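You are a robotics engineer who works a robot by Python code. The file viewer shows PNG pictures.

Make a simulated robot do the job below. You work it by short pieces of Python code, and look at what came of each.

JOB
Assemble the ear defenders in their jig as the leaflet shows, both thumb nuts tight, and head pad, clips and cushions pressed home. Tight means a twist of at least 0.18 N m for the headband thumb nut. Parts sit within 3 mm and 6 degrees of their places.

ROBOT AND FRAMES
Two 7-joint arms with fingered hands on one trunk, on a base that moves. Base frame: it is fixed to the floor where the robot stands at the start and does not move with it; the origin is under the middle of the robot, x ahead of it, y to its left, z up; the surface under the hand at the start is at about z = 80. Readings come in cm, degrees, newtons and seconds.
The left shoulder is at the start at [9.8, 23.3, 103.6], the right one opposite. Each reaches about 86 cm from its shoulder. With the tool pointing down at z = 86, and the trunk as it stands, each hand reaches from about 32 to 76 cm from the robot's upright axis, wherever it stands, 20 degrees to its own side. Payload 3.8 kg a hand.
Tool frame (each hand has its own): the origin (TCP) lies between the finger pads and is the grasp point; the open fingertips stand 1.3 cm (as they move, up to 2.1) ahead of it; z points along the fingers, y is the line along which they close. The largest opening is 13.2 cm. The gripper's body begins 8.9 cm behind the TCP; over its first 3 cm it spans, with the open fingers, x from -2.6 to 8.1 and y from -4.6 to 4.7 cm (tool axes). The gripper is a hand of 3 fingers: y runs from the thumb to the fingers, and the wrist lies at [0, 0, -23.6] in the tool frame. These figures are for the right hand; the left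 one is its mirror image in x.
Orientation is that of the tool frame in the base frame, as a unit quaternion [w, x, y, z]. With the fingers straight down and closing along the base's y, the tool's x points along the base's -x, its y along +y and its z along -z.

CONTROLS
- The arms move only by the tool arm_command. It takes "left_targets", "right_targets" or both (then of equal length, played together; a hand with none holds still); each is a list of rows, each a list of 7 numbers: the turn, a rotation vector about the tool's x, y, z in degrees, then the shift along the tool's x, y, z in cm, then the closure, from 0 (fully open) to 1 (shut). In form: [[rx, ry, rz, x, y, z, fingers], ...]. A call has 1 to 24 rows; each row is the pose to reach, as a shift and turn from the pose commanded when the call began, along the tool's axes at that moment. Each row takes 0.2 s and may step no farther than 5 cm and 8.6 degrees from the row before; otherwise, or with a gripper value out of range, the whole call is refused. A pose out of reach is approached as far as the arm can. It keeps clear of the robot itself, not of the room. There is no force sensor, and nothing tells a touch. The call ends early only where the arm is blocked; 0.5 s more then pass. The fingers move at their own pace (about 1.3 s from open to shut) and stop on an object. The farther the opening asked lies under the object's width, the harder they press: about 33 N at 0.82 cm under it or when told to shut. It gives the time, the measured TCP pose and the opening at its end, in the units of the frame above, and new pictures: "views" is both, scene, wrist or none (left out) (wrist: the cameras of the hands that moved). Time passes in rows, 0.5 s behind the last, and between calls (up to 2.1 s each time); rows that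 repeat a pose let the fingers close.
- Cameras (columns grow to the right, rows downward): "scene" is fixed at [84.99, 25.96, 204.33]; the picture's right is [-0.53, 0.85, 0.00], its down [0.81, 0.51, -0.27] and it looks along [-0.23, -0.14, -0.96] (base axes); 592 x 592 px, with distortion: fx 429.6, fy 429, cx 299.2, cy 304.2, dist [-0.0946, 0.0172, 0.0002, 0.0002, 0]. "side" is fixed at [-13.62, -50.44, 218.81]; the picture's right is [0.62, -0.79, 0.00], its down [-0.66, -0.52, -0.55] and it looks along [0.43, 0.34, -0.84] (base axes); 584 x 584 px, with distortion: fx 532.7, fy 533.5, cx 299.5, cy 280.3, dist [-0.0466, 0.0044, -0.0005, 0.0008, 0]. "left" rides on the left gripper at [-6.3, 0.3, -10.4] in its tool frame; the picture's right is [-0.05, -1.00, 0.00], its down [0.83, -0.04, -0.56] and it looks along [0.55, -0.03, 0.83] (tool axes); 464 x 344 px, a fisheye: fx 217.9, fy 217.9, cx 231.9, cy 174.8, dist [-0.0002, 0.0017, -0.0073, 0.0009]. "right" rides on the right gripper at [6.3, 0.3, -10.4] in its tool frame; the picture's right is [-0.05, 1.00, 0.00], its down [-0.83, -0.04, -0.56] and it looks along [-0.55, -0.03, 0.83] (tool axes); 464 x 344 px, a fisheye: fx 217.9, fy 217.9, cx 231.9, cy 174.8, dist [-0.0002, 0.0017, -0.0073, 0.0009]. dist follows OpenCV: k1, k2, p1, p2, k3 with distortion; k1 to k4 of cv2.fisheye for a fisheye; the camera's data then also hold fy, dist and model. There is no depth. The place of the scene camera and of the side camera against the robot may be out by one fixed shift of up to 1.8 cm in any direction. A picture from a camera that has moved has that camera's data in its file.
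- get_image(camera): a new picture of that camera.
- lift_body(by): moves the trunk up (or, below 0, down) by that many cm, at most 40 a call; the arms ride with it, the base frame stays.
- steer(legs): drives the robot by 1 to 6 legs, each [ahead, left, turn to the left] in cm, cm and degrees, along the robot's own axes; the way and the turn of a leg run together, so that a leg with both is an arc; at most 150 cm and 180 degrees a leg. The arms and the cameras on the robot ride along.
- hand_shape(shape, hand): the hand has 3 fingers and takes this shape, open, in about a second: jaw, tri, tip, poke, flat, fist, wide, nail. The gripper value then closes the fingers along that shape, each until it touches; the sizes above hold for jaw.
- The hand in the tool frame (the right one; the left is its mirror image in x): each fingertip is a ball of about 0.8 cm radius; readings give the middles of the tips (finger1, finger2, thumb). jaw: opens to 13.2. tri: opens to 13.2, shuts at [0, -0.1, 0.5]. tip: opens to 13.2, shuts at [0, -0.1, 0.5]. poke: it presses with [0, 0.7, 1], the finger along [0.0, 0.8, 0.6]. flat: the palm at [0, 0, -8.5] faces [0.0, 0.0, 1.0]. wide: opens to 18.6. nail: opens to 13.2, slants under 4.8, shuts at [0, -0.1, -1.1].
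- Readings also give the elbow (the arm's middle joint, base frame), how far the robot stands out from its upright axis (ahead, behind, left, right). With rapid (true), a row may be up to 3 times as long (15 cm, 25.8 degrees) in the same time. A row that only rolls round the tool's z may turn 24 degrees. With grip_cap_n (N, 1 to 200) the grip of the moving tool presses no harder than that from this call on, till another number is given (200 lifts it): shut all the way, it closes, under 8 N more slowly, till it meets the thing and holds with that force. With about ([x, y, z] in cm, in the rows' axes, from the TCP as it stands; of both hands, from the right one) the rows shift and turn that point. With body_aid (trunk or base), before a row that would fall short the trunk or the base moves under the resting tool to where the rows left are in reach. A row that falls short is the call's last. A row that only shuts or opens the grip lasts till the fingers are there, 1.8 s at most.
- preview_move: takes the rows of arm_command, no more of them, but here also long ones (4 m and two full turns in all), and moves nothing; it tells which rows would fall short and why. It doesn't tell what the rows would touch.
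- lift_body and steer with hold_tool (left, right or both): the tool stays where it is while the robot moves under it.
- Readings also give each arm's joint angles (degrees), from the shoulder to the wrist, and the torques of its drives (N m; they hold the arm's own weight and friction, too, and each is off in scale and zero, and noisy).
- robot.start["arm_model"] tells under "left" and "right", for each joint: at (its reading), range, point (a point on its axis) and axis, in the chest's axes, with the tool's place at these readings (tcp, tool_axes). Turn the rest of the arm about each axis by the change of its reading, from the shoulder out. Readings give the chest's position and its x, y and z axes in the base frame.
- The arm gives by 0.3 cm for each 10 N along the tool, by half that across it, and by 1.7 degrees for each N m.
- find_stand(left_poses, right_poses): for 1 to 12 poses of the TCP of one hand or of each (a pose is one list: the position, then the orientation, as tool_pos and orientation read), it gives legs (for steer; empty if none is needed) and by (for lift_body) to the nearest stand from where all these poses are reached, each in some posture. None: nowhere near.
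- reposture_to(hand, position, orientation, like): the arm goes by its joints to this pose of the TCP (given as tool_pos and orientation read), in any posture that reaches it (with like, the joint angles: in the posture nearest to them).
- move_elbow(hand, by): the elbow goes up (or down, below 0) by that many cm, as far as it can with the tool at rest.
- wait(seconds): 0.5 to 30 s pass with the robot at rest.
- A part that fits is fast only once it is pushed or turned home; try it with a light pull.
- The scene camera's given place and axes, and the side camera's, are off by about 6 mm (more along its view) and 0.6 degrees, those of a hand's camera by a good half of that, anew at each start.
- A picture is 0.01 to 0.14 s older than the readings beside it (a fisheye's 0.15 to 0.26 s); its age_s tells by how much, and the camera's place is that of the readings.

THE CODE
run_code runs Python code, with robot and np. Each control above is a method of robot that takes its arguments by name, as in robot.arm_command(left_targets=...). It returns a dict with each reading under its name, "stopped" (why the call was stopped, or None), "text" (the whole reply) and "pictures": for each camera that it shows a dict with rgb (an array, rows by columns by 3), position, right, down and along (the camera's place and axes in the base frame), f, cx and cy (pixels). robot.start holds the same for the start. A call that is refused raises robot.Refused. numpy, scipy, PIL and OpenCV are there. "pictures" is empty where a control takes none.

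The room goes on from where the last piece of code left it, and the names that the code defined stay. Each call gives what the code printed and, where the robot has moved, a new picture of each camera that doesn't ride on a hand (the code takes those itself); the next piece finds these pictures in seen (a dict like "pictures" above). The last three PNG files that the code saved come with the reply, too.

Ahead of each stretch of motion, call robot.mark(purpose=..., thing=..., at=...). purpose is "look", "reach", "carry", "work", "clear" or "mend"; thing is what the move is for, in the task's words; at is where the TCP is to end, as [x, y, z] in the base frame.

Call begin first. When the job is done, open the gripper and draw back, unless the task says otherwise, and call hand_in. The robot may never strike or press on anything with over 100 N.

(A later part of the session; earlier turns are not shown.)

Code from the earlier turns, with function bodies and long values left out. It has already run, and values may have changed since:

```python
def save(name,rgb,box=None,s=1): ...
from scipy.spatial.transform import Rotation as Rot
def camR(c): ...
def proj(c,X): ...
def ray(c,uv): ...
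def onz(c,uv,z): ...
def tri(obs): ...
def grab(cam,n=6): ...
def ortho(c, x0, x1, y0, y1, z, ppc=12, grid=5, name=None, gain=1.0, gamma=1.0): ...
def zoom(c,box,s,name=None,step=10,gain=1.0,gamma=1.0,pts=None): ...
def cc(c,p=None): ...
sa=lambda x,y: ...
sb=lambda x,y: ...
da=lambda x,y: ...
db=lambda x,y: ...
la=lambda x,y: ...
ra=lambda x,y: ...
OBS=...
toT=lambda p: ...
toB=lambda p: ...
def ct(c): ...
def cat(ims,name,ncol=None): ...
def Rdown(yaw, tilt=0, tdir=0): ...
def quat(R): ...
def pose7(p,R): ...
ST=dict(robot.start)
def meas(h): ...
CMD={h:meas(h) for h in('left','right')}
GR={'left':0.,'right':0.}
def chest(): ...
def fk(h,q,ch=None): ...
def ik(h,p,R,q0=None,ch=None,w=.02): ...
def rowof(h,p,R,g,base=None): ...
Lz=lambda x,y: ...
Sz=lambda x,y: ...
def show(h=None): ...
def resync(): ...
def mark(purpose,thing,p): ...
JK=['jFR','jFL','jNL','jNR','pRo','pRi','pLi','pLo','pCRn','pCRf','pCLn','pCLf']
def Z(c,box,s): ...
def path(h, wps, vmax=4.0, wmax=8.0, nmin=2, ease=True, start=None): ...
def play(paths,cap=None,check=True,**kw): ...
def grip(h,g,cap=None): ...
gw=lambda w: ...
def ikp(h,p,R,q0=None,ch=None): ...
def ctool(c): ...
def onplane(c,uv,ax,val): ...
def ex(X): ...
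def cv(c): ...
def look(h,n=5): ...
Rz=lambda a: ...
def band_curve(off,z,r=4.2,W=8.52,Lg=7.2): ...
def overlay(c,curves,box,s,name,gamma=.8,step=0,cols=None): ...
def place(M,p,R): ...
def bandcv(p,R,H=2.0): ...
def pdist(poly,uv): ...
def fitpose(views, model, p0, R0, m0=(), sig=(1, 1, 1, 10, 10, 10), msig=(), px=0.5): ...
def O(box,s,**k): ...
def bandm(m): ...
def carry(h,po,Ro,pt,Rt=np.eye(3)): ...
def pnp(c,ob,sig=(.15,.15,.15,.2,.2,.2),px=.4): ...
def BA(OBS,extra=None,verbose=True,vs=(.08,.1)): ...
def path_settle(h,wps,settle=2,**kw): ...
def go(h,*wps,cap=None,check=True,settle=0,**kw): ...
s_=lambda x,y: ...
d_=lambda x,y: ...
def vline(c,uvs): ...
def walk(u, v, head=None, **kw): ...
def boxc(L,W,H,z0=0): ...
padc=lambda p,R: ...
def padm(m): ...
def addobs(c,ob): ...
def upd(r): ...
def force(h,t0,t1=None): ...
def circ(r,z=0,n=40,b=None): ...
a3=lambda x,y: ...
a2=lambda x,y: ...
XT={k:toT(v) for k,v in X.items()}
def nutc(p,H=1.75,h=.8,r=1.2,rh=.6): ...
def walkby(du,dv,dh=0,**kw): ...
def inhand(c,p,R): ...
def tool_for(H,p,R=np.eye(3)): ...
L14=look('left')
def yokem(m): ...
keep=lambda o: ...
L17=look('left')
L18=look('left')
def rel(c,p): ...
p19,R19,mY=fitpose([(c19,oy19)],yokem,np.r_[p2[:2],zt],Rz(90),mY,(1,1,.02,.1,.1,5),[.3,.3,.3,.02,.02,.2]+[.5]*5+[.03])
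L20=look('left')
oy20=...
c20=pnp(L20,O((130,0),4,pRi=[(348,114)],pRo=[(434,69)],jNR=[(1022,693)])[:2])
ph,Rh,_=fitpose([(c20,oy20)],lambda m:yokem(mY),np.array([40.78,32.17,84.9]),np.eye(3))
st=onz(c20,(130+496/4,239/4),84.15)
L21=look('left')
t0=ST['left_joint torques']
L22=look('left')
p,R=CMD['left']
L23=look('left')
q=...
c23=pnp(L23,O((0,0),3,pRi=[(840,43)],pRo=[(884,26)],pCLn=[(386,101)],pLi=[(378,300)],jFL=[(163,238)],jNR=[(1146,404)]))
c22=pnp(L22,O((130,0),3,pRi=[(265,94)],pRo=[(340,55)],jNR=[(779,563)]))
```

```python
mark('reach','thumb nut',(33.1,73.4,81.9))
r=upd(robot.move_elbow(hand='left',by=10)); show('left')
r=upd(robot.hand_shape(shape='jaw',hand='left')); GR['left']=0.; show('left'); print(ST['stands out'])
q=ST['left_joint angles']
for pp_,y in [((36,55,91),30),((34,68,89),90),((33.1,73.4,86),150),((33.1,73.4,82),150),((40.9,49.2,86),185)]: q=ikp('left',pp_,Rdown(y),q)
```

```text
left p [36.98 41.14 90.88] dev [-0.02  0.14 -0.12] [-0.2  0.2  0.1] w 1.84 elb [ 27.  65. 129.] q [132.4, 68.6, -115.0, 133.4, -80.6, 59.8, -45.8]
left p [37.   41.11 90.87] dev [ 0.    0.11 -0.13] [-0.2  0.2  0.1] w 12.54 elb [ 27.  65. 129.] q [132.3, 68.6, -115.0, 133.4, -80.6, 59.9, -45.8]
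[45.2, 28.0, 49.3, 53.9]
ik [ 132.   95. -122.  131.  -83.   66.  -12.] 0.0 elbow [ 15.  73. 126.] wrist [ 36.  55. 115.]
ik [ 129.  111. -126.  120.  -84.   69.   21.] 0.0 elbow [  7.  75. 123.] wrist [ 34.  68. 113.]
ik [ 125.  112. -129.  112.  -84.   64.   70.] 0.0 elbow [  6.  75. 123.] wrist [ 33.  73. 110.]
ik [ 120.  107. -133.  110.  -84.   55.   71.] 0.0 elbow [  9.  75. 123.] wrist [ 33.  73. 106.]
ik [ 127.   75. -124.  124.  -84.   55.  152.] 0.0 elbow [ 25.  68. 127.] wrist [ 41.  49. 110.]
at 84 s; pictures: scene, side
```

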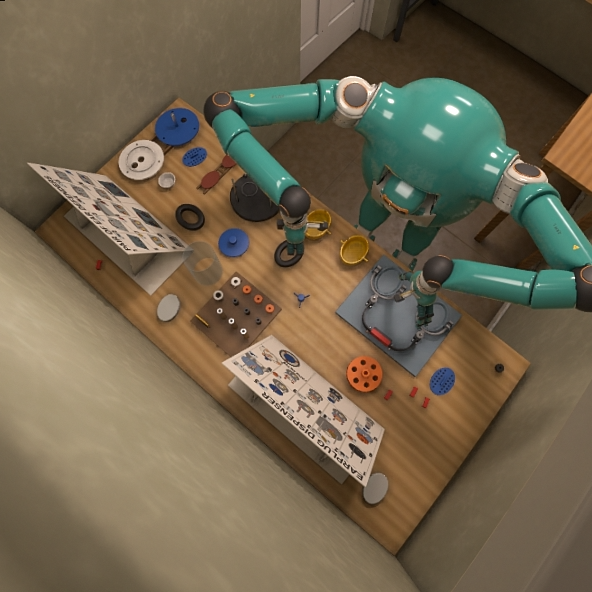

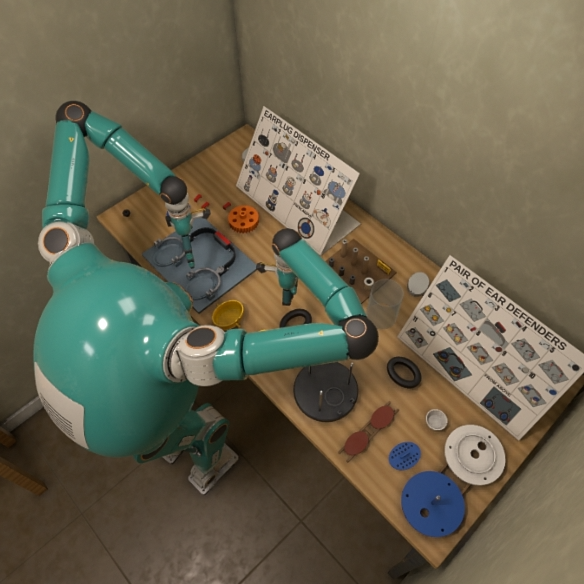

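```python
walkby(0,-5)
q=ST['left_joint angles']
for pp_,y in [((36,55,91),30),((34,68,89),90),((33.1,73.4,86),170),((33.1,73.4,82),170)]: q=ikp('left',pp_,Rdown(y),q)
q=ST['right_joint angles']
for pp_,y in [((44,15,92),20),((42,28,90),100),((40.9,32.1,87),165)]: q=ikp('right',pp_,Rdown(y),q)
```

```text
left p [37.19 35.97 90.94] dev [0. 0. 0.] [0. 0. 0.] w 13.09 elb [ 27.  60. 129.] q [132.4, 68.6, -114.9, 133.4, -80.6, 59.9, -45.8]
right p [45.78  1.05 93.05] dev [0. 0. 0.] [0. 0. 0.] w 1.63 elb [ 39. -28. 118.] q [96.0, 74.7, -68.8, 126.7, 95.8, -86.9, 41.9]
base [ 4.4 14.7] 0.2 chest [  6.   15.1 113.5] [0.9461, -0.0016, -0.3239] [-43.1, 5.0] t 85.9
ik [ 130.  101. -122.  127.  -82.   69.  -23.] 0.0 elbow [ 12.  69. 125.] wrist [ 36.  55. 115.]
ik [ 127.  112. -125.  112.  -82.   70.   11.] 0.0 elbow [  6.  70. 123.] wrist [ 34.  68. 113.]
ik [ 123.  111. -129.  102.  -79.   63.   80.] 0.0 elbow [  6.  70. 122.] wrist [ 33.  73. 110.]
ik [ 118.  107. -132.  101.  -78.   54.   80.] 0.0 elbow [  9.  70. 122.] wrist [ 33.  73. 106.]
ik [102.  49. -72. 117.  92. -89. -12.] 0.0 elbow [ 45. -15. 116.] wrist [ 44.  15. 116.]
ik [107.  25. -75.  98.  90. -88. -87.] 0.0 elbow [ 46.  -2. 114.] wrist [ 42.  28. 114.]
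ik [ 107.   17.  -78.   90.   88.  -86. -152.] 0.0 elbow [ 45.   3. 113.] wrist [ 41.  32. 111.]
at 86 s; pictures: scene, side
```

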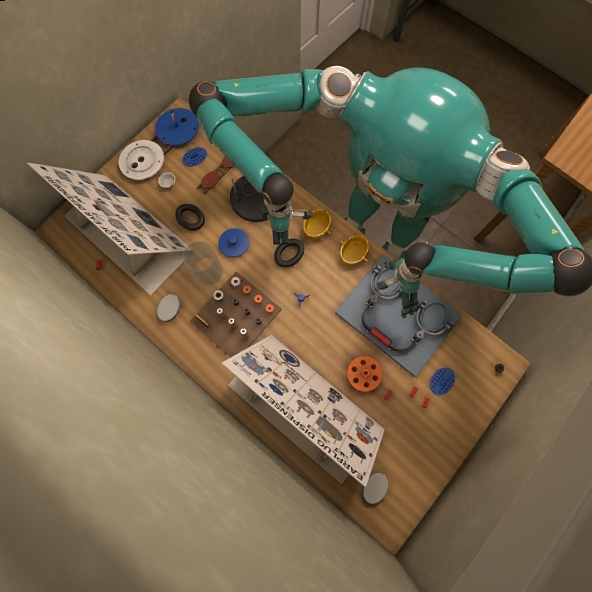

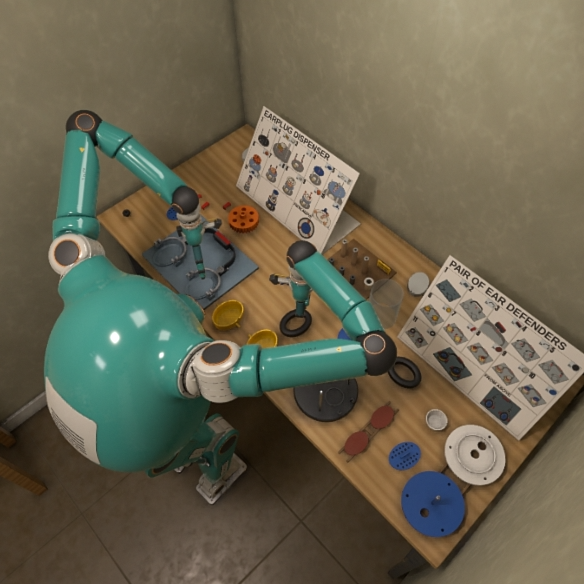

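```python
sR=np.array([40.97,32.12,83.95])
RNL=Rdown(170);RNR=Rdown(165)
gL=np.r_[XT['nut2'][:2],81.88]-.17*RNL[:,1]
pl=path('left',[((37,52,92),Rdown(50),gw(5)),((34,66,90),Rdown(130),gw(3.6)),(gL+[0,0,4.5],RNL,gw(3.6))])
hv=np.r_[sR[:2],88.8]-.15*RNR[:,1]
pr=path('right',[((46,12,93),Rdown(20)),((43,25,91.5),Rdown(100)),(hv,RNR)])
print(len(pl),len(pr))
mark('carry','thumb nut',np.r_[sR[:2],85.8])
play({'left':pl,'right':pr+[pr[-1]]*2}); show()
R16=look('right');L24=look('left')
overlay(cv(R16),[XT[k] for k in JK]+[sR],(0,0,464,344),3,'a.png',gamma=.7);
overlay(cv(L24),nutc(np.r_[XT['nut2'][:2],80.1],1.68,.85)+[XT[k] for k in XT],(0,0,464,344),3,'b.png',gamma=.7);
```

```text
27 28
left p [33.13 73.6  86.14] dev [-0.04  0.07 -0.24] [-0.2  0.1  0.3] w 3.66 elb [  6.  70. 123.] q [115.0, 111.9, -120.6, 102.4, -78.1, 63.7, 78.8]
right p [41.04 32.23 88.81] dev [ 0.03 -0.04  0.01] [-0.2  0.2 -0.2] w 1.63 elb [ 45.   3. 113.] q [107.4, 17.2, -75.1, 89.6, 87.6, -88.9, -152.4]
base [ 4.4 14.6] 0.2 chest [  6.1  15.2 113.5] [0.9457, -0.0017, -0.3251] [-43.1, 5.0] t 92.5
at 93 s; pictures: scene, side, a.png, b.png
```

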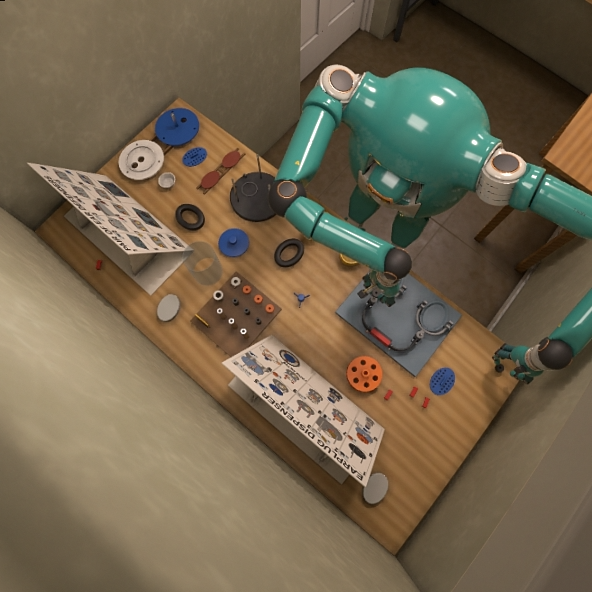

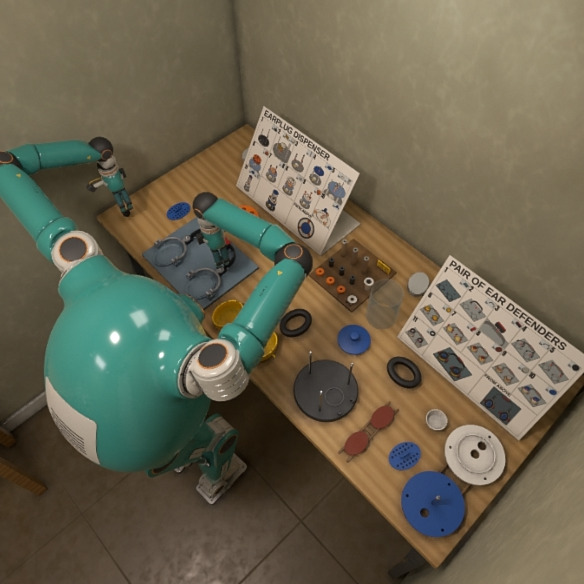

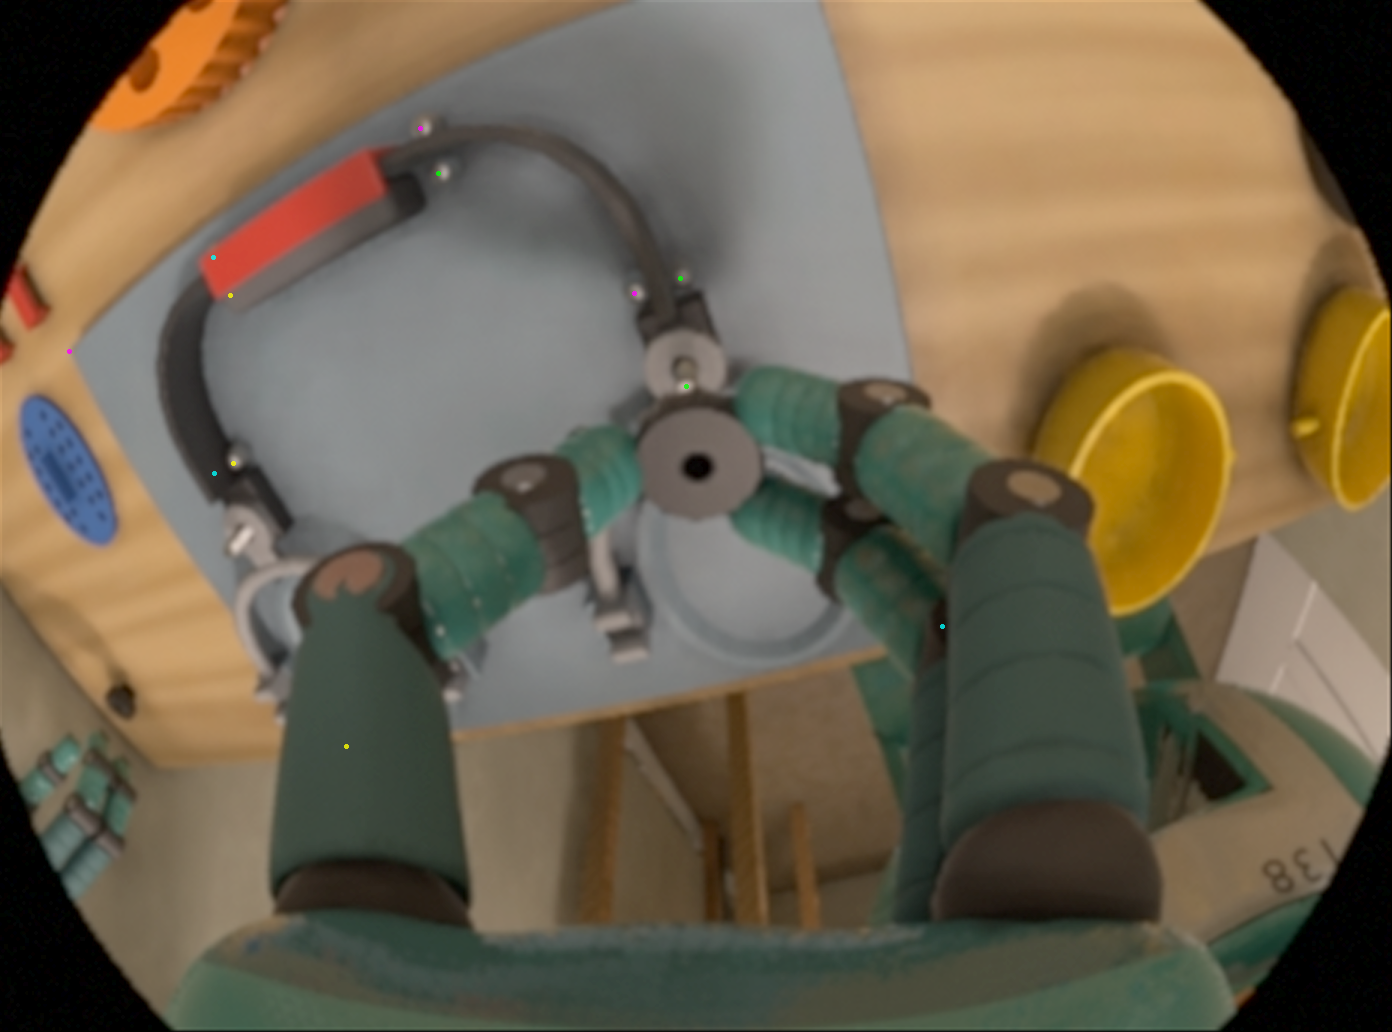

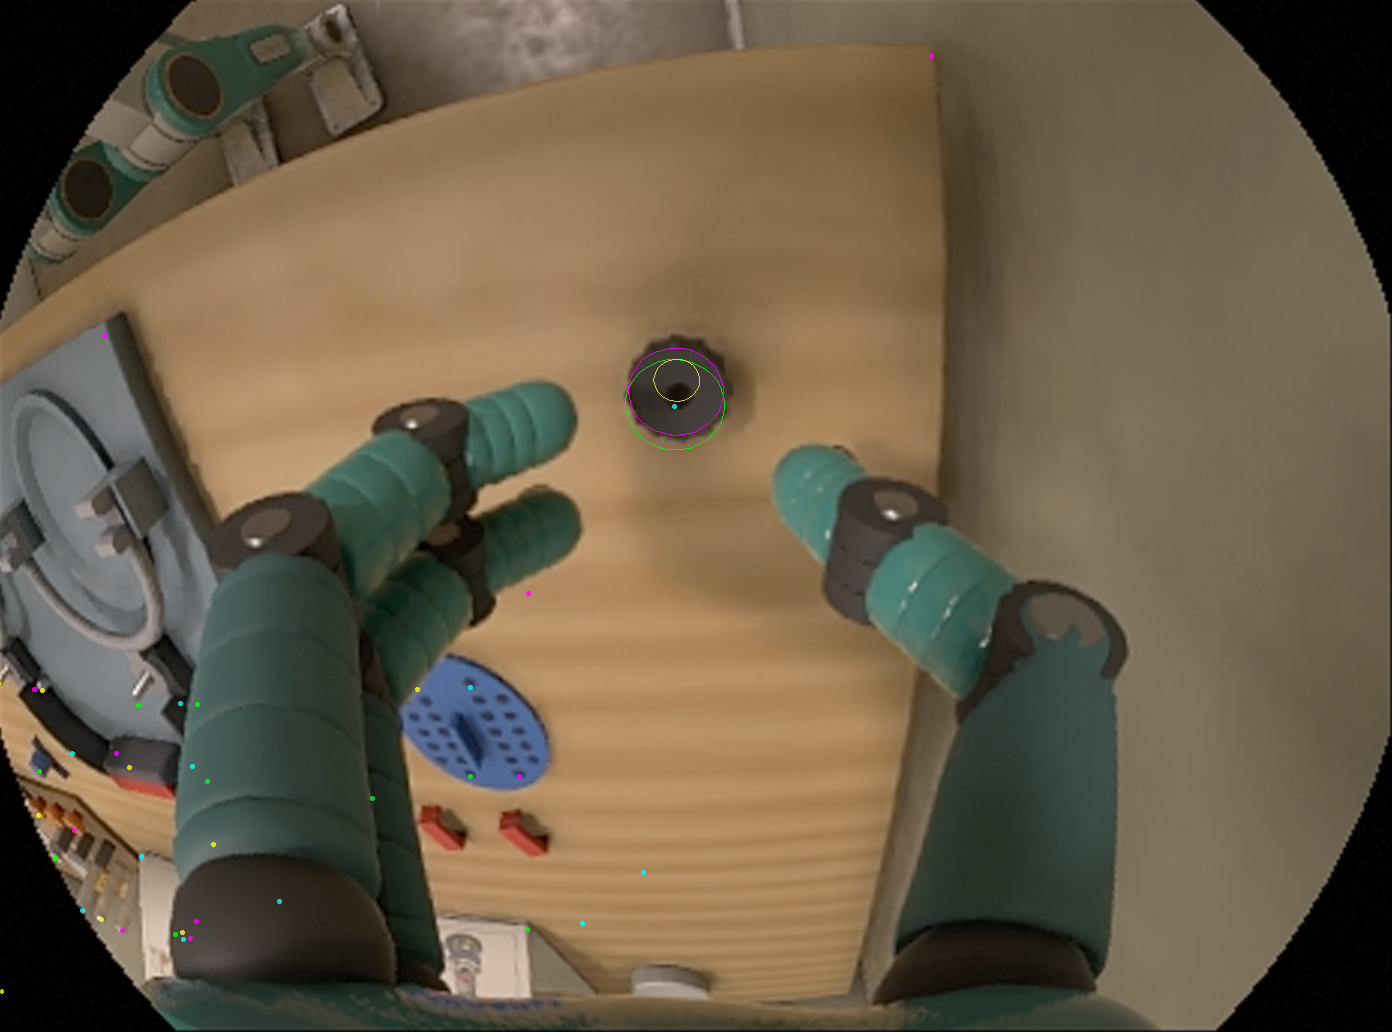

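```python
addobs(L14,O((180,0),10,pLo=[(528,172)],pLi=[(731,316)],tL=[(305,604)])+O((40,0),3.8,pCLn=[(1217,63)],jNL=[(138,598)]))
addobs(L17,O((30,0),4,pLo=[(774,94)],pLi=[(842,141)],jNL=[(174,632)],pCLn=[(1186,77)],jNR=[(1074,1046)],tL=[(720,238)]))
addobs(L18,O((0,0),3,pCRf=[(237,364)],yR=[(742,163)],knob=[(801,799)]))
addobs(L23,O((0,0),3,pRi=[(840,43)],pRo=[(884,26)],pCLn=[(386,101)],pLi=[(378,300)],jFL=[(163,238)],jNR=[(1146,404)],tR=[(919,103)],tL=[(386,390)]))
addobs(L22,O((130,0),3,pRi=[(265,94)],pRo=[(340,55)],jNR=[(779,563)],tR=[(412,199)]))
addobs(L24,O((0,0),3,nut2=[(678,395)],g1=[(519,774)],g4=[(470,773)],g3=[(470,683)],jNL=[(104,326)],tL=[(137,692)]))
addobs(R16,O((0,0),3,pRi=[(637,293)],pRo=[(683,278)],pCRn=[(442,172)],pCRf=[(424,127)],pLi=[(236,460)],jFL=[(73,349)],tR=[(685,387)],tL=[(233,545)],oh=[(143,68)][:0]))
X=BA(OBS,ex,'nt'); XT={k:toT(v) for k,v in X.items()}
zoom(R16,(205,105,265,180),14,'a.png',gamma=.6,step=5);
```

```text
scene [-1.   -0.09 -0.37 -0.81  0.25  0.09] [0.28 0.33 0.18 0.15 0.12 0.07]
side [ 1.78  0.3   0.84  0.28 -0.34  0.06] [0.42 0.54 0.27 0.18 0.14 0.08]
left [ 0.36  0.02  0.29 -0.3   0.03  0.25] [0.04 0.09 0.12 0.07 0.07 0.06]
right [ 0.16  0.31 -0.11 -0.6   0.21 -0.22] [0.06 0.11 0.12 0.11 0.09 0.08]
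  view left 19 [ 0.08  0.01 -0.02  0.05  0.04 -0.03] 
  view left 20 [-0.15 -0.15 -0.01  0.1  -0.08  0.04] 
  view right 9 [ 0.08 -0.05  0.03  0.03  0.    0.07] 
  view right 9 [-0.09 -0.03 -0.03 -0.08 -0.02 -0.04] 
  view left 9 [-0.04 -0.02 -0.07  0.01 -0.03 -0.06] 
  view right 12 [ 0.03  0.01 -0.02  0.    0.06 -0.  ] 
  view left 11 [ 0.14  0.04 -0.19 -0.28 -0.28  0.12] loose
  view left 11 [-0.09  0.39  0.13 -0.2   0.26 -0.38] loose
  view left 7 [ 0.04 -0.02  0.05  0.14 -0.36 -0.16] loose
  view left 14 [-0.01 -0.04 -0.03 -0.04 -0.05 -0.03] 
  view left 11 [ 0.04  0.   -0.04 -0.04  0.04 -0.02] 
  view left 8 [ 0.04 -0.05 -0.07  0.02  0.09  0.01] 
  view right 8 [-0.05  0.1  -0.   -0.02 -0.02 -0.12] 
  view left 6 [-0.06 -0.03  0.02  0.02 -0.06  0.05] 
  view left 5 [ 0.07  0.01  0.02 -0.04 -0.05 -0.04] 
  view left 6 [-0.05  0.07  0.05 -0.04  0.03  0.09] 
  view left 6 [-0.03  0.06  0.04 -0.    0.02 -0.06] 
  view left 4 [ 0.1  -0.04  0.01  0.01  0.03  0.05] 
  view right 3 [-0.01 -0.07  0.01  0.05 -0.03  0.07] 
  view left 4 [ 0.02  0.03 -0.   -0.01  0.06  0.01] 
  view left 3 [ 0.02  0.04  0.07 -0.01 -0.02  0.04] 
  view right 5 [ 0.04  0.11  0.01 -0.04  0.03 -0.02] 
  view right 5 [ 0.01 -0.03 -0.01  0.02 -0.01  0.01] 
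  view left 1 [-0.01  0.09  0.04 -0.02 -0.   -0.  ] 
nut2 [33.04 73.44 81.78] max res 0.7
nut1 [49.05 -4.24 81.69] max res 0.6
tNL [25.05 80.81 79.6 ] max res 0.7
tNR [ 25.33 -65.77  79.6 ] max res 0.4
tL [40.78 49.21 83.93] max res 0.7
tR [40.94 32.22 84.19] max res 0.3
at 93 s; pictures: a.png
```

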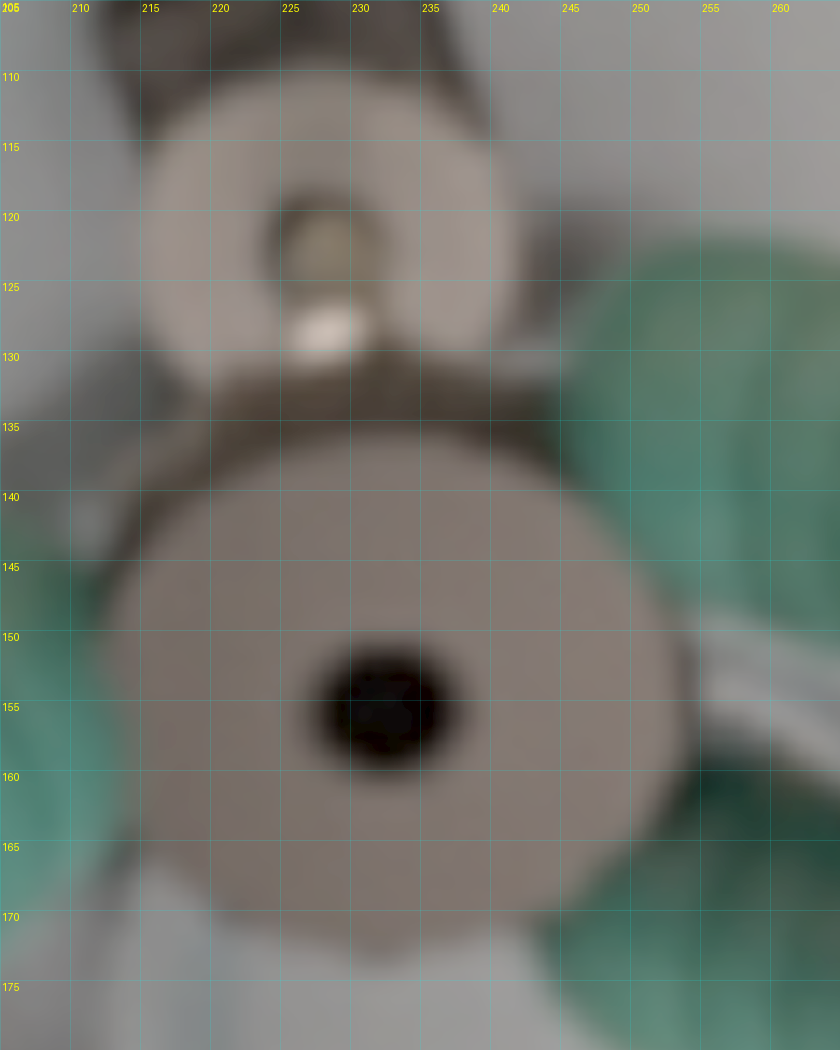

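```python
t=ctool(R16); zc=CMD['right'][0][2]
for z in (.05,.15,.25): print('nut',onplane(t,(232.5,155.6),2,z).round(2))
for z in (83.95,84.1): print('stud',onplane(t,(228.6,129.2),2,zc-z).round(2))
print('eye',onplane(t,(228.3,122.6),2,zc-82.62).round(2), 'radius',np.linalg.norm(onplane(t,(254,156),2,.15)-onplane(t,(232.5,155.6),2,.15)), ST['right_fingertips'])
print(R16['tool'][0],R16['read'][0],R16['cmd'][0], np.degrees(Rot.from_matrix(R16['cmd'][1].T@R16['tool'][1]).as_rotvec()))
t2=ctool(L24); print('left nut',onplane(t2,(678/3,395/3),2,CMD['left'][0][2]-.12-81.75).round(2),L24['tool'][0],L24['read'][0],L24['cmd'][0])
```

```text
nut [0.12 0.16 0.05]
nut [0.06 0.16 0.15]
nut [0.01 0.15 0.25]
stud [-0.23 -0.15  4.85]
stud [-0.16 -0.14  4.7 ]
eye [-0.18 -0.19  6.18] radius 1.225987598294099 [[1.28, 1.74, 0.56], [-1.21, 1.49, 0.44], [0.0, -1.65, 0.39]]
[41.08935769 31.98130661 88.76908208] [41.04056817 32.22570347 88.81      ] [41.00882286 32.26488887 88.8       ] [-0.24043169  0.18225801 -0.16726647]
left nut [ 0.   -0.02  4.51] [33.02526086 73.45978482 86.13595795] [33.13220913 73.60281257 86.14      ] [33.17033804 73.53712029 86.38      ]
at 93 s; pictures: none, as the robot has not moved
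```

```python
p,R=CMD['right']; p1=p+R@np.array([-.24,-.31,2.55])
pL,RL=CMD['left']; gL=pL+RL@np.array([0,-.02-.17,0]); gL[2]=81.92
pr=path('right',[(p1,R,1,1.0)]);pl=path('left',[(gL,RL,None,1.5)])
play({'right':pr+[pr[-1]]*3,'left':pl}); show()
R17=look('right');L25=look('left')
grip('left',1,cap=15)
L26=look('left')
overlay(cv(R17),[XT[k] for k in JK]+[XT['tR']],(100,40,330,220),6,'a.png',gamma=.7,step=10);
cat([zoom(c,(170,100,300,220),6,gamma=.6) for c in (L25,L26)],'b.png')
```

```text
left p [33.17 73.72 81.73] dev [-0.04 -0.01 -0.19] [-0.2  0.1  0.3] w 3.66 elb [  8.  71. 122.] q [109.3, 107.3, -123.5, 100.4, -77.1, 54.7, 78.5]
right p [40.85 32.49 86.15] dev [-0.01 -0.13 -0.1 ] [-0.2  0.2 -0.1] w 1.63 elb [ 44.   3. 112.] q [105.3, 15.8, -76.8, 88.6, 85.3, -87.1, -152.4]
base [ 4.4 14.6] 0.2 chest [  6.1  15.2 113.5] [0.9457, -0.0017, -0.3251] [-43.1, 5.0] t 94.0
left p [33.19 73.72 81.75] dev [-0.02 -0.   -0.17] [-0.2  0.1  0.3] w 1.91 elb [  8.  71. 122.] q [109.4, 107.4, -123.5, 100.4, -77.1, 54.7, 78.5]
  tips [[-1.26, 1.8, 0.5], [1.13, 1.73, 0.46], [-0.01, -1.64, 0.31]]
at 95 s; pictures: scene, side, a.png, b.png
```

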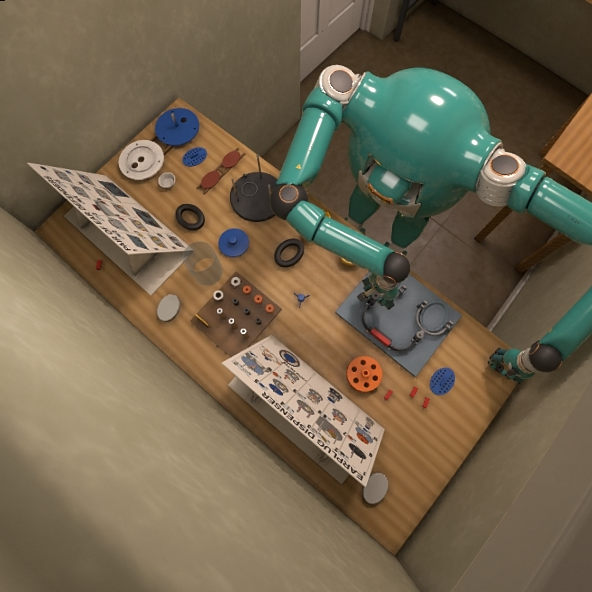

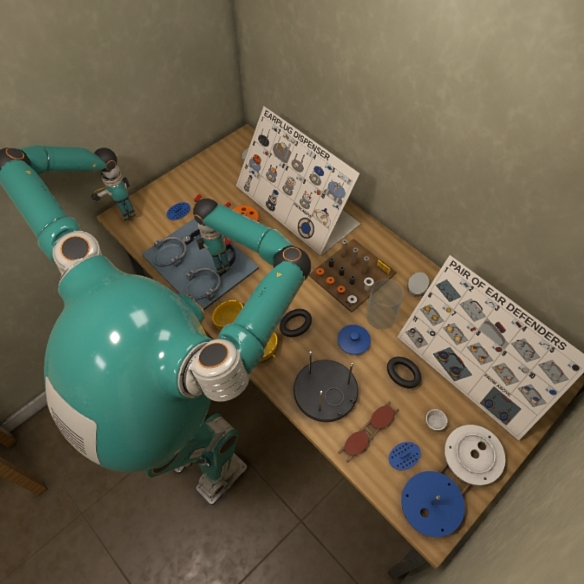

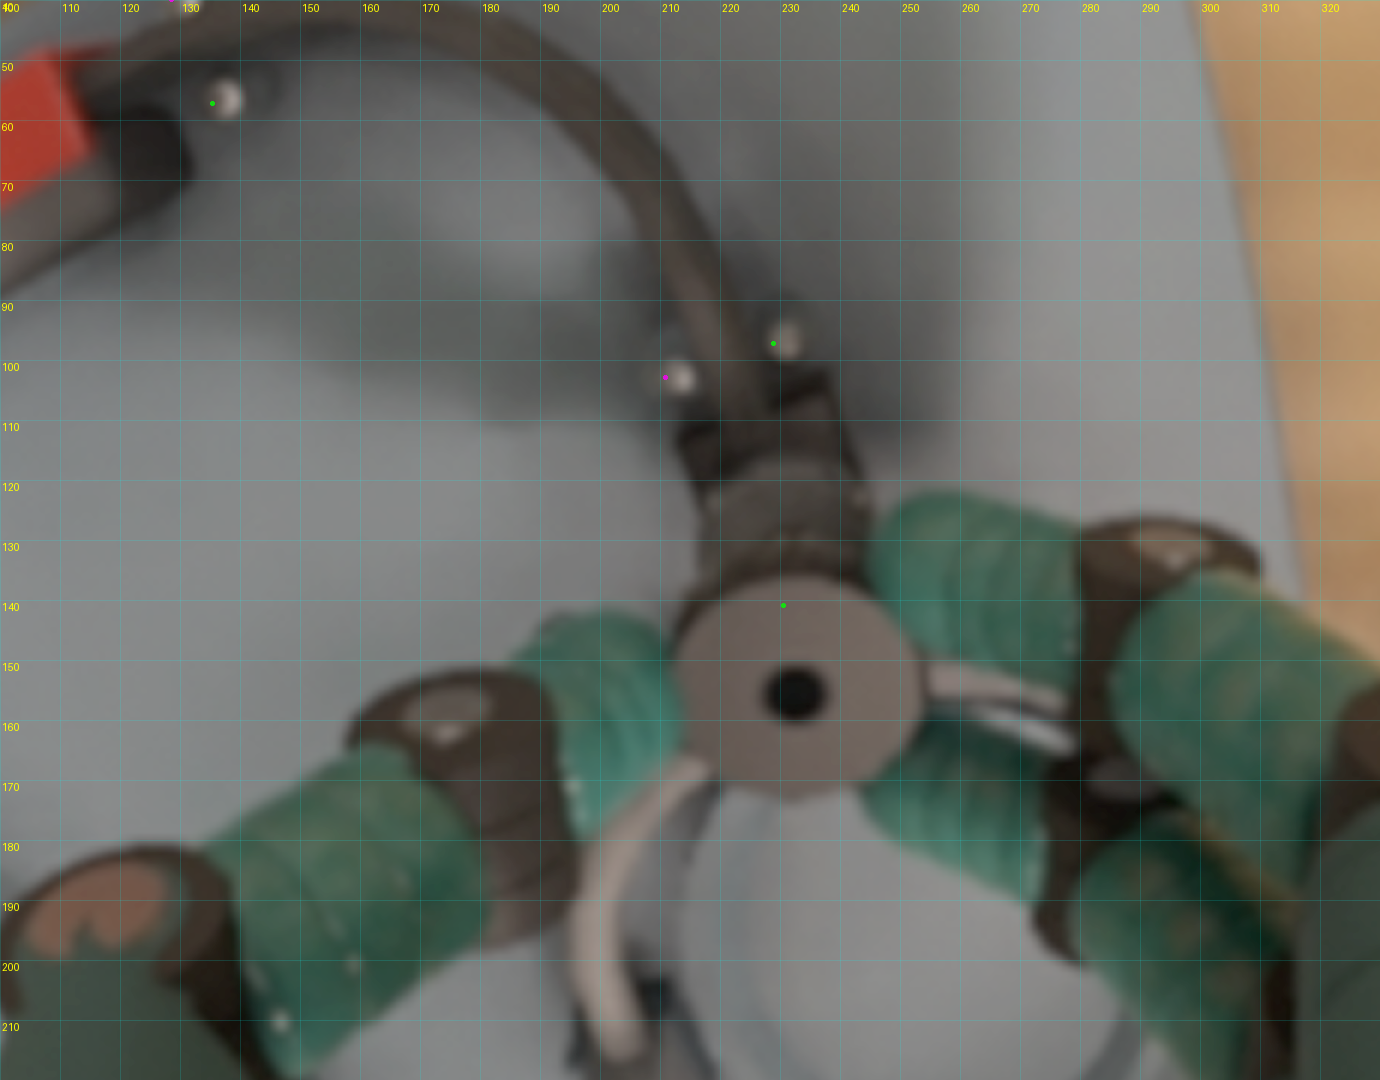

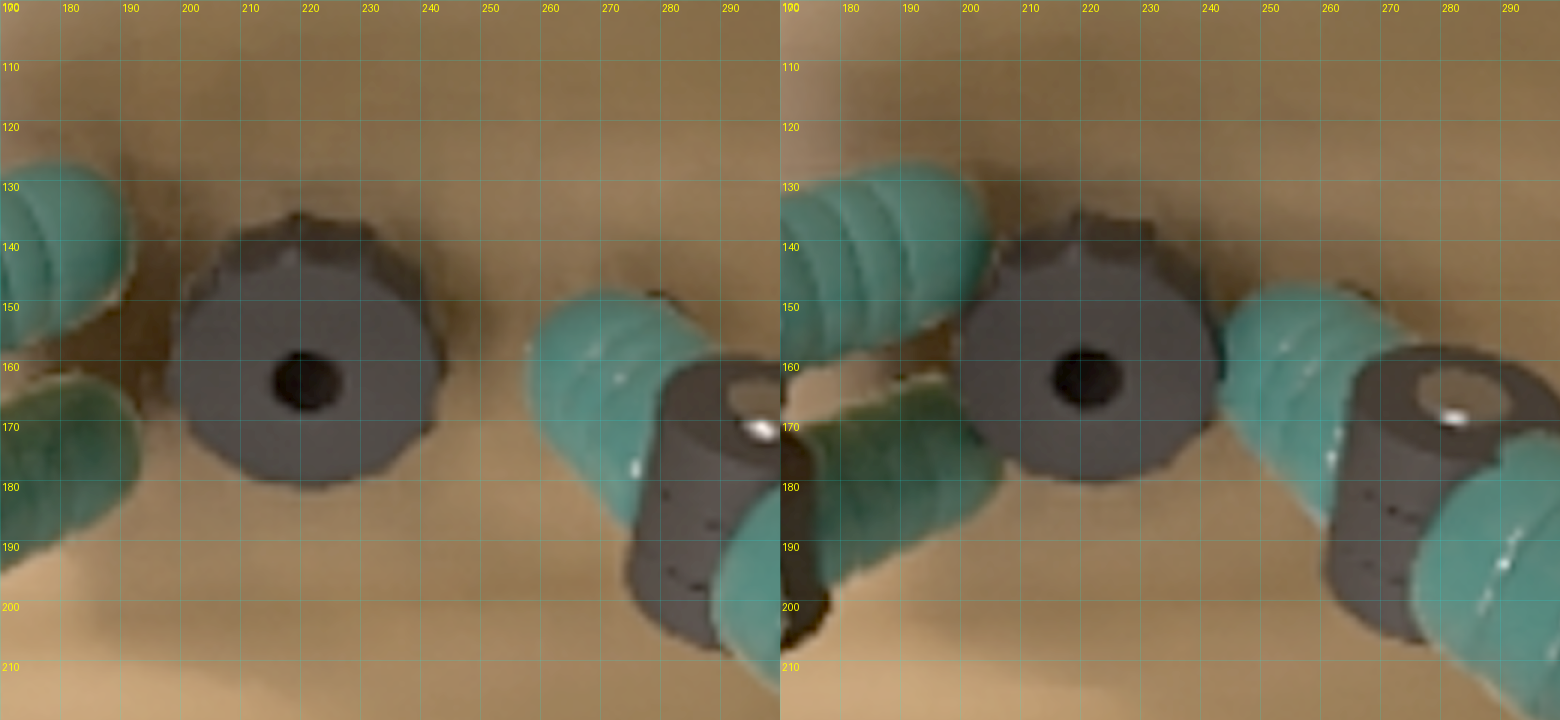

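```python
def intool(c,P3):
    # world point in the tool frame, by the view's own (landmark-corrected) camera
    d=cv(c); t=ctool(c); x=(np.asarray(P3)-d['position'])@camR(d).T
    return t['position']+x@camR(t)
print('R16',intool(R16,XT['tR']).round(2))
c17_=pnp(R17,O((100,40),6,pRi=[(680,377)],pRo=[(786,341)],pCRn=[(226,98)]))
s=intool(R17,XT['tR']); print('R17',s.round(2))
```

```text
R16 [-0.13 -0.14  4.64]
pnp shift [0.03 0.14 0.02] [-0.   -0.02 -0.08] res [-0.2 -0.3  0.2  0.1 -0.1  0.2]
R17 [0.12 0.19 2.05]
at 95 s; pictures: none, as the robot has not moved
```

```python
mark('work','thumb nut',np.r_[sR[:2],84.5])
p,R=CMD['right'];t0=ST['right_joint torques']
p1=p+R@np.array([.03,.02,.55])
go('right',(p1,R,1,.3),settle=1,ease=False); print(force('right',t0).round(1),ST['right_joint torques'])
```

```text
right p [40.97 32.59 85.62] dev [ 0.09 -0.01 -0.08] [-0.2  0.2 -0.1] w 1.63 elb [ 44.   3. 111.] q [104.8, 15.7, -77.2, 88.3, 84.7, -86.7, -152.5]
[-0.4 -0.4  0.3] [19.87, 1.25, 8.47, 0.73, -0.03, 0.09, 0.1]
at 96 s; pictures: scene, side
```

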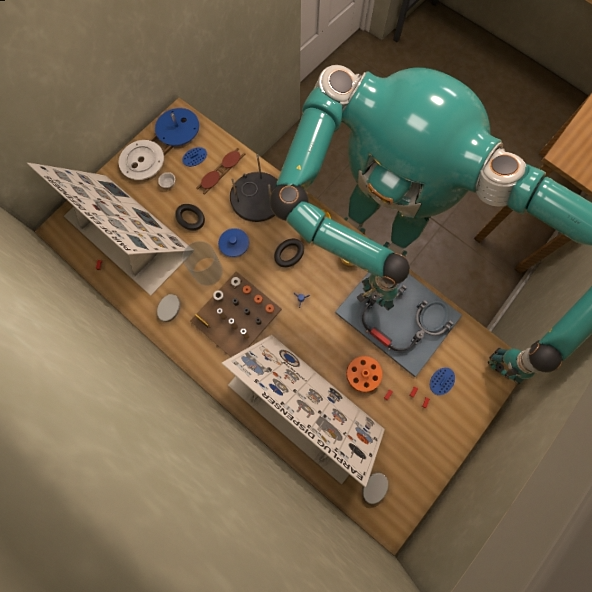

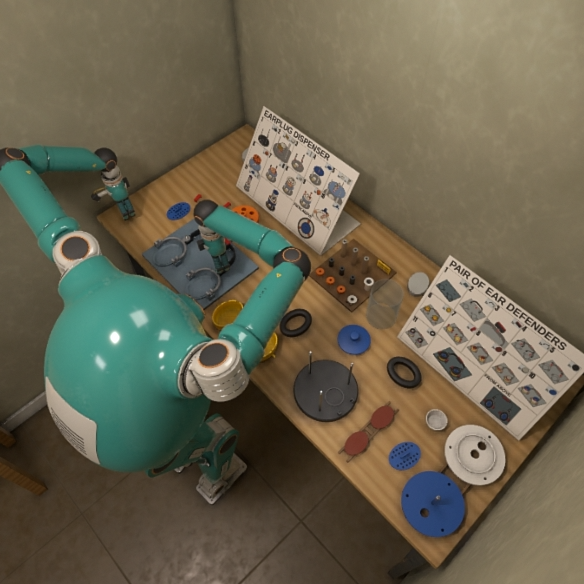

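```python
import inspect
show()
print(ST.keys())
print(CMD, GR)
```

```text
left p [33.18 73.72 81.74] dev [-0.03 -0.   -0.18] [-0.2  0.1  0.3] w 1.85 elb [  8.  71. 122.] q [109.3, 107.3, -123.5, 100.4, -77.1, 54.7, 78.5]
right p [40.97 32.59 85.62] dev [ 0.09 -0.01 -0.08] [-0.2  0.2 -0.1] w 1.63 elb [ 44.   3. 111.] q [104.8, 15.7, -77.2, 88.3, 84.7, -86.7, -152.5]
base [ 4.4 14.6] 0.2 chest [  6.1  15.2 113.5] [0.9457, -0.0017, -0.3251] [-43.1, 5.0] t 96.1
dict_keys(['stopped', 'text', 't', 'left_tool_pos', 'left_orientation', 'left_gripper_width', 'left_shape', 'left_fingertips', 'left_joint angles', 'left_joint torques', 'left_elbow', 'right_tool_pos', 'right_orientation', 'right_gripper_width', 'right_shape', 'right_fingertips', 'right_joint angles', 'right_joint torques', 'right_elbow', 'trunk travel left (down, up)', 'robot x, y, heading', 'stands out', 'chest position', 'chest axes', 'pictures', 'arm_model', "left joints allow a turn about the tool's z of", "right joints allow a turn about the tool's z of"])
{'left': (array([33.20333119, 73.72423376, 81.92      ]), array([[ 0.98480775, -0.17364818,  0.        ],
       [-0.17364818, -0.98480775, -0.        ],
       [ 0.        ,  0.        , -1.        ]])), 'right': (array([40.88103596, 32.59935936, 85.7       ]), array([[ 0.96592583, -0.25881905,  0.        ],
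       [-0.25881905, -0.96592583, -0.        ],
       [ 0.        ,  0.        , -1.        ]]))} {'left': 1, 'right': 1.0}
at 96 s; pictures: none, as the robot has not moved
```

```python
print(ST['text'])
print(t0)
mark('work','right thumb nut onto its stud',[40.88,32.6,85.4])
p,R=CMD['right']
r=go('right',(p+[0,0,-.25],R,1),settle=1,cap=15)
print(force('right',t0).round(1), ST['right_joint torques'])
c=look('right'); R18=c
zoom(c,(150,90,330,250),5,'a.png',gamma=.7,step=20)
```

```text
t: 96.1
left_tool_pos: [43.28, 68.28, 81.74]
left_orientation: [0.002, 0.987, -0.16, 0.001]
left_gripper_width: 1.85
left_shape: jaw
left_fingertips: [[-1.26, 1.8, 0.5], [1.13, 1.73, 0.46], [-0.01, -1.64, 0.31]]
left_joint angles: [109.3, 107.3, -123.5, 100.4, -77.1, 54.7, 78.5]
left_joint torques: [5.38, 0.87, 6.41, -1.61, -0.07, -0.01, -0.11]
left_elbow: [18.22, 68.68, 121.89]
right_tool_pos: [45.17, 26.46, 85.62]
right_orientation: [0.002, 0.98, -0.2, 0.001]
right_gripper_width: 1.63
right_shape: jaw
right_fingertips: [[1.28, 1.74, 0.56], [-1.21, 1.49, 0.44], [0.0, -1.65, 0.39]]
right_joint angles: [104.8, 15.7, -77.2, 88.3, 84.7, -86.7, -152.5]
right_joint torques: [19.87, 1.25, 8.47, 0.73, -0.03, 0.09, 0.1]
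right_elbow: [44.39, -3.25, 111.45]
right joints allow a turn about the tool's z of: [330.0, -20.0]
trunk travel left (down, up): [-43.1, 5.0]
robot x, y, heading: [6.43, 13.87, 0.2]
stands out: [47.1, 28.0, 62.0, 30.8]
chest position: [8.15, 14.15, 113.47]
chest axes: [[0.9457, -0.0017, -0.3251], [0.0018, 1.0, 0.0], [0.3251, -0.0006, 0.9457]]
[19.89, 1.12, 8.43, 0.94, 0.07, 0.0, 0.15]
right p [40.91 32.47 85.44] dev [ 0.03 -0.13 -0.01] [-0.2  0.2 -0.1] w 1.63 elb [ 44.   3. 111.] q [104.6, 15.6, -77.4, 88.3, 84.5, -86.5, -152.5]
[-0.3 -0.3  0.9] [19.5, 1.18, 8.35, 0.89, -0.02, 0.06, 0.18]
at 97 s; pictures: scene, side, a.png
```

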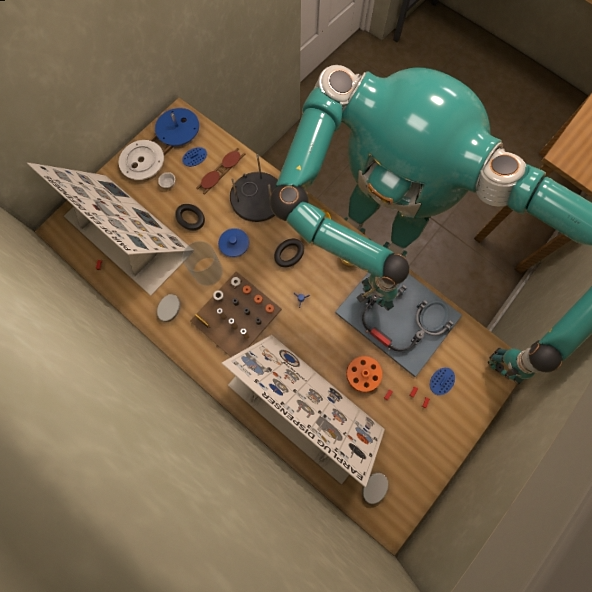

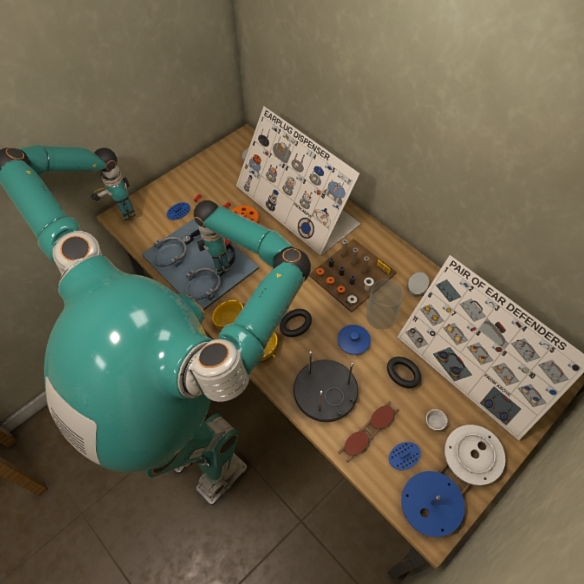

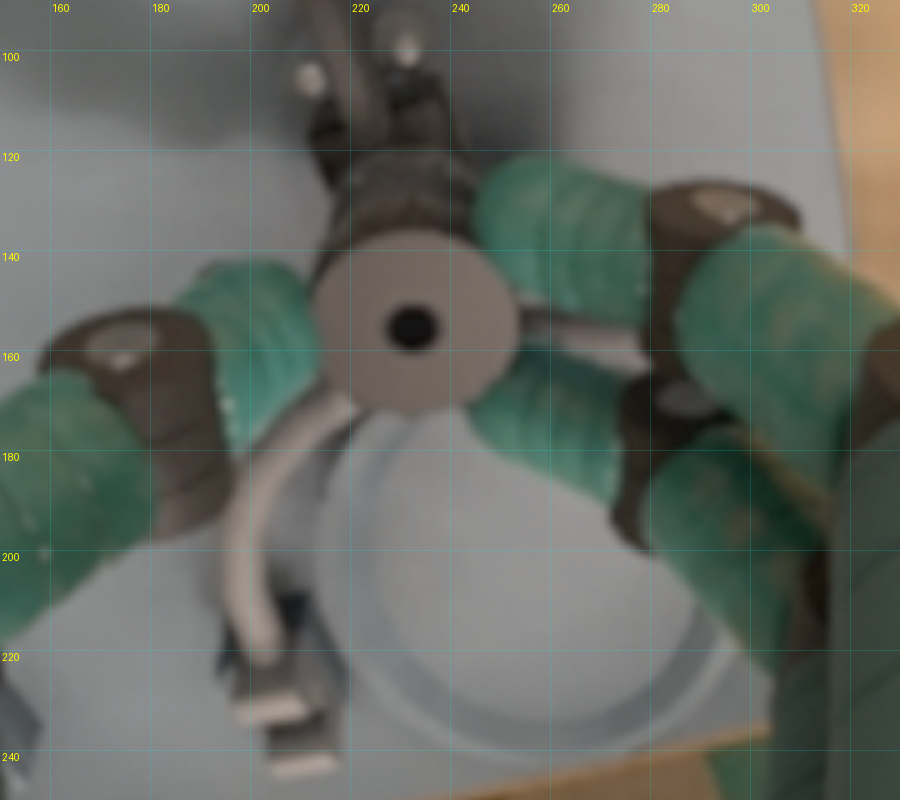

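```python
for i in range(3):
    p,R=CMD['right']
    r=go('right',(p+[0,0,-.2],R,1),settle=0,cap=15)
    f=force('right',t0); print(f.round(1), ST['right_joint torques'], ST['right_fingertips'])
    if f[2]>2.5: break
c=look('right'); R19=c
cat([zoom(R18,(180,100,290,210),5,None,gamma=.7,step=10),zoom(c,(180,100,290,210),5,None,gamma=.7,step=10)],'a.png',2)
```

```text
right p [40.84 32.56 85.21] dev [-0.04 -0.04 -0.04] [-0.2  0.2 -0.1] w 1.63 elb [ 44.   3. 111.] q [104.5, 15.5, -77.5, 88.2, 84.4, -86.4, -152.5]
[-0.9 -0.8  2.3] [19.21, 1.14, 8.04, 0.25, -0.15, 0.12, 0.1] [[1.28, 1.74, 0.56], [-1.21, 1.49, 0.44], [0.0, -1.65, 0.39]]
right p [40.81 32.47 85.27] dev [-0.07 -0.13  0.22] [-0.2  0.2 -0.1] w 1.63 elb [ 44.   3. 111.] q [104.4, 15.5, -77.5, 88.2, 84.3, -86.3, -152.6]
[-1.2  0.6  5.5] [17.73, 1.96, 6.64, 1.06, -0.2, -0.14, 0.13] [[1.28, 1.74, 0.56], [-1.21, 1.49, 0.44], [0.0, -1.65, 0.39]]
at 98 s; pictures: scene, side, a.png
```

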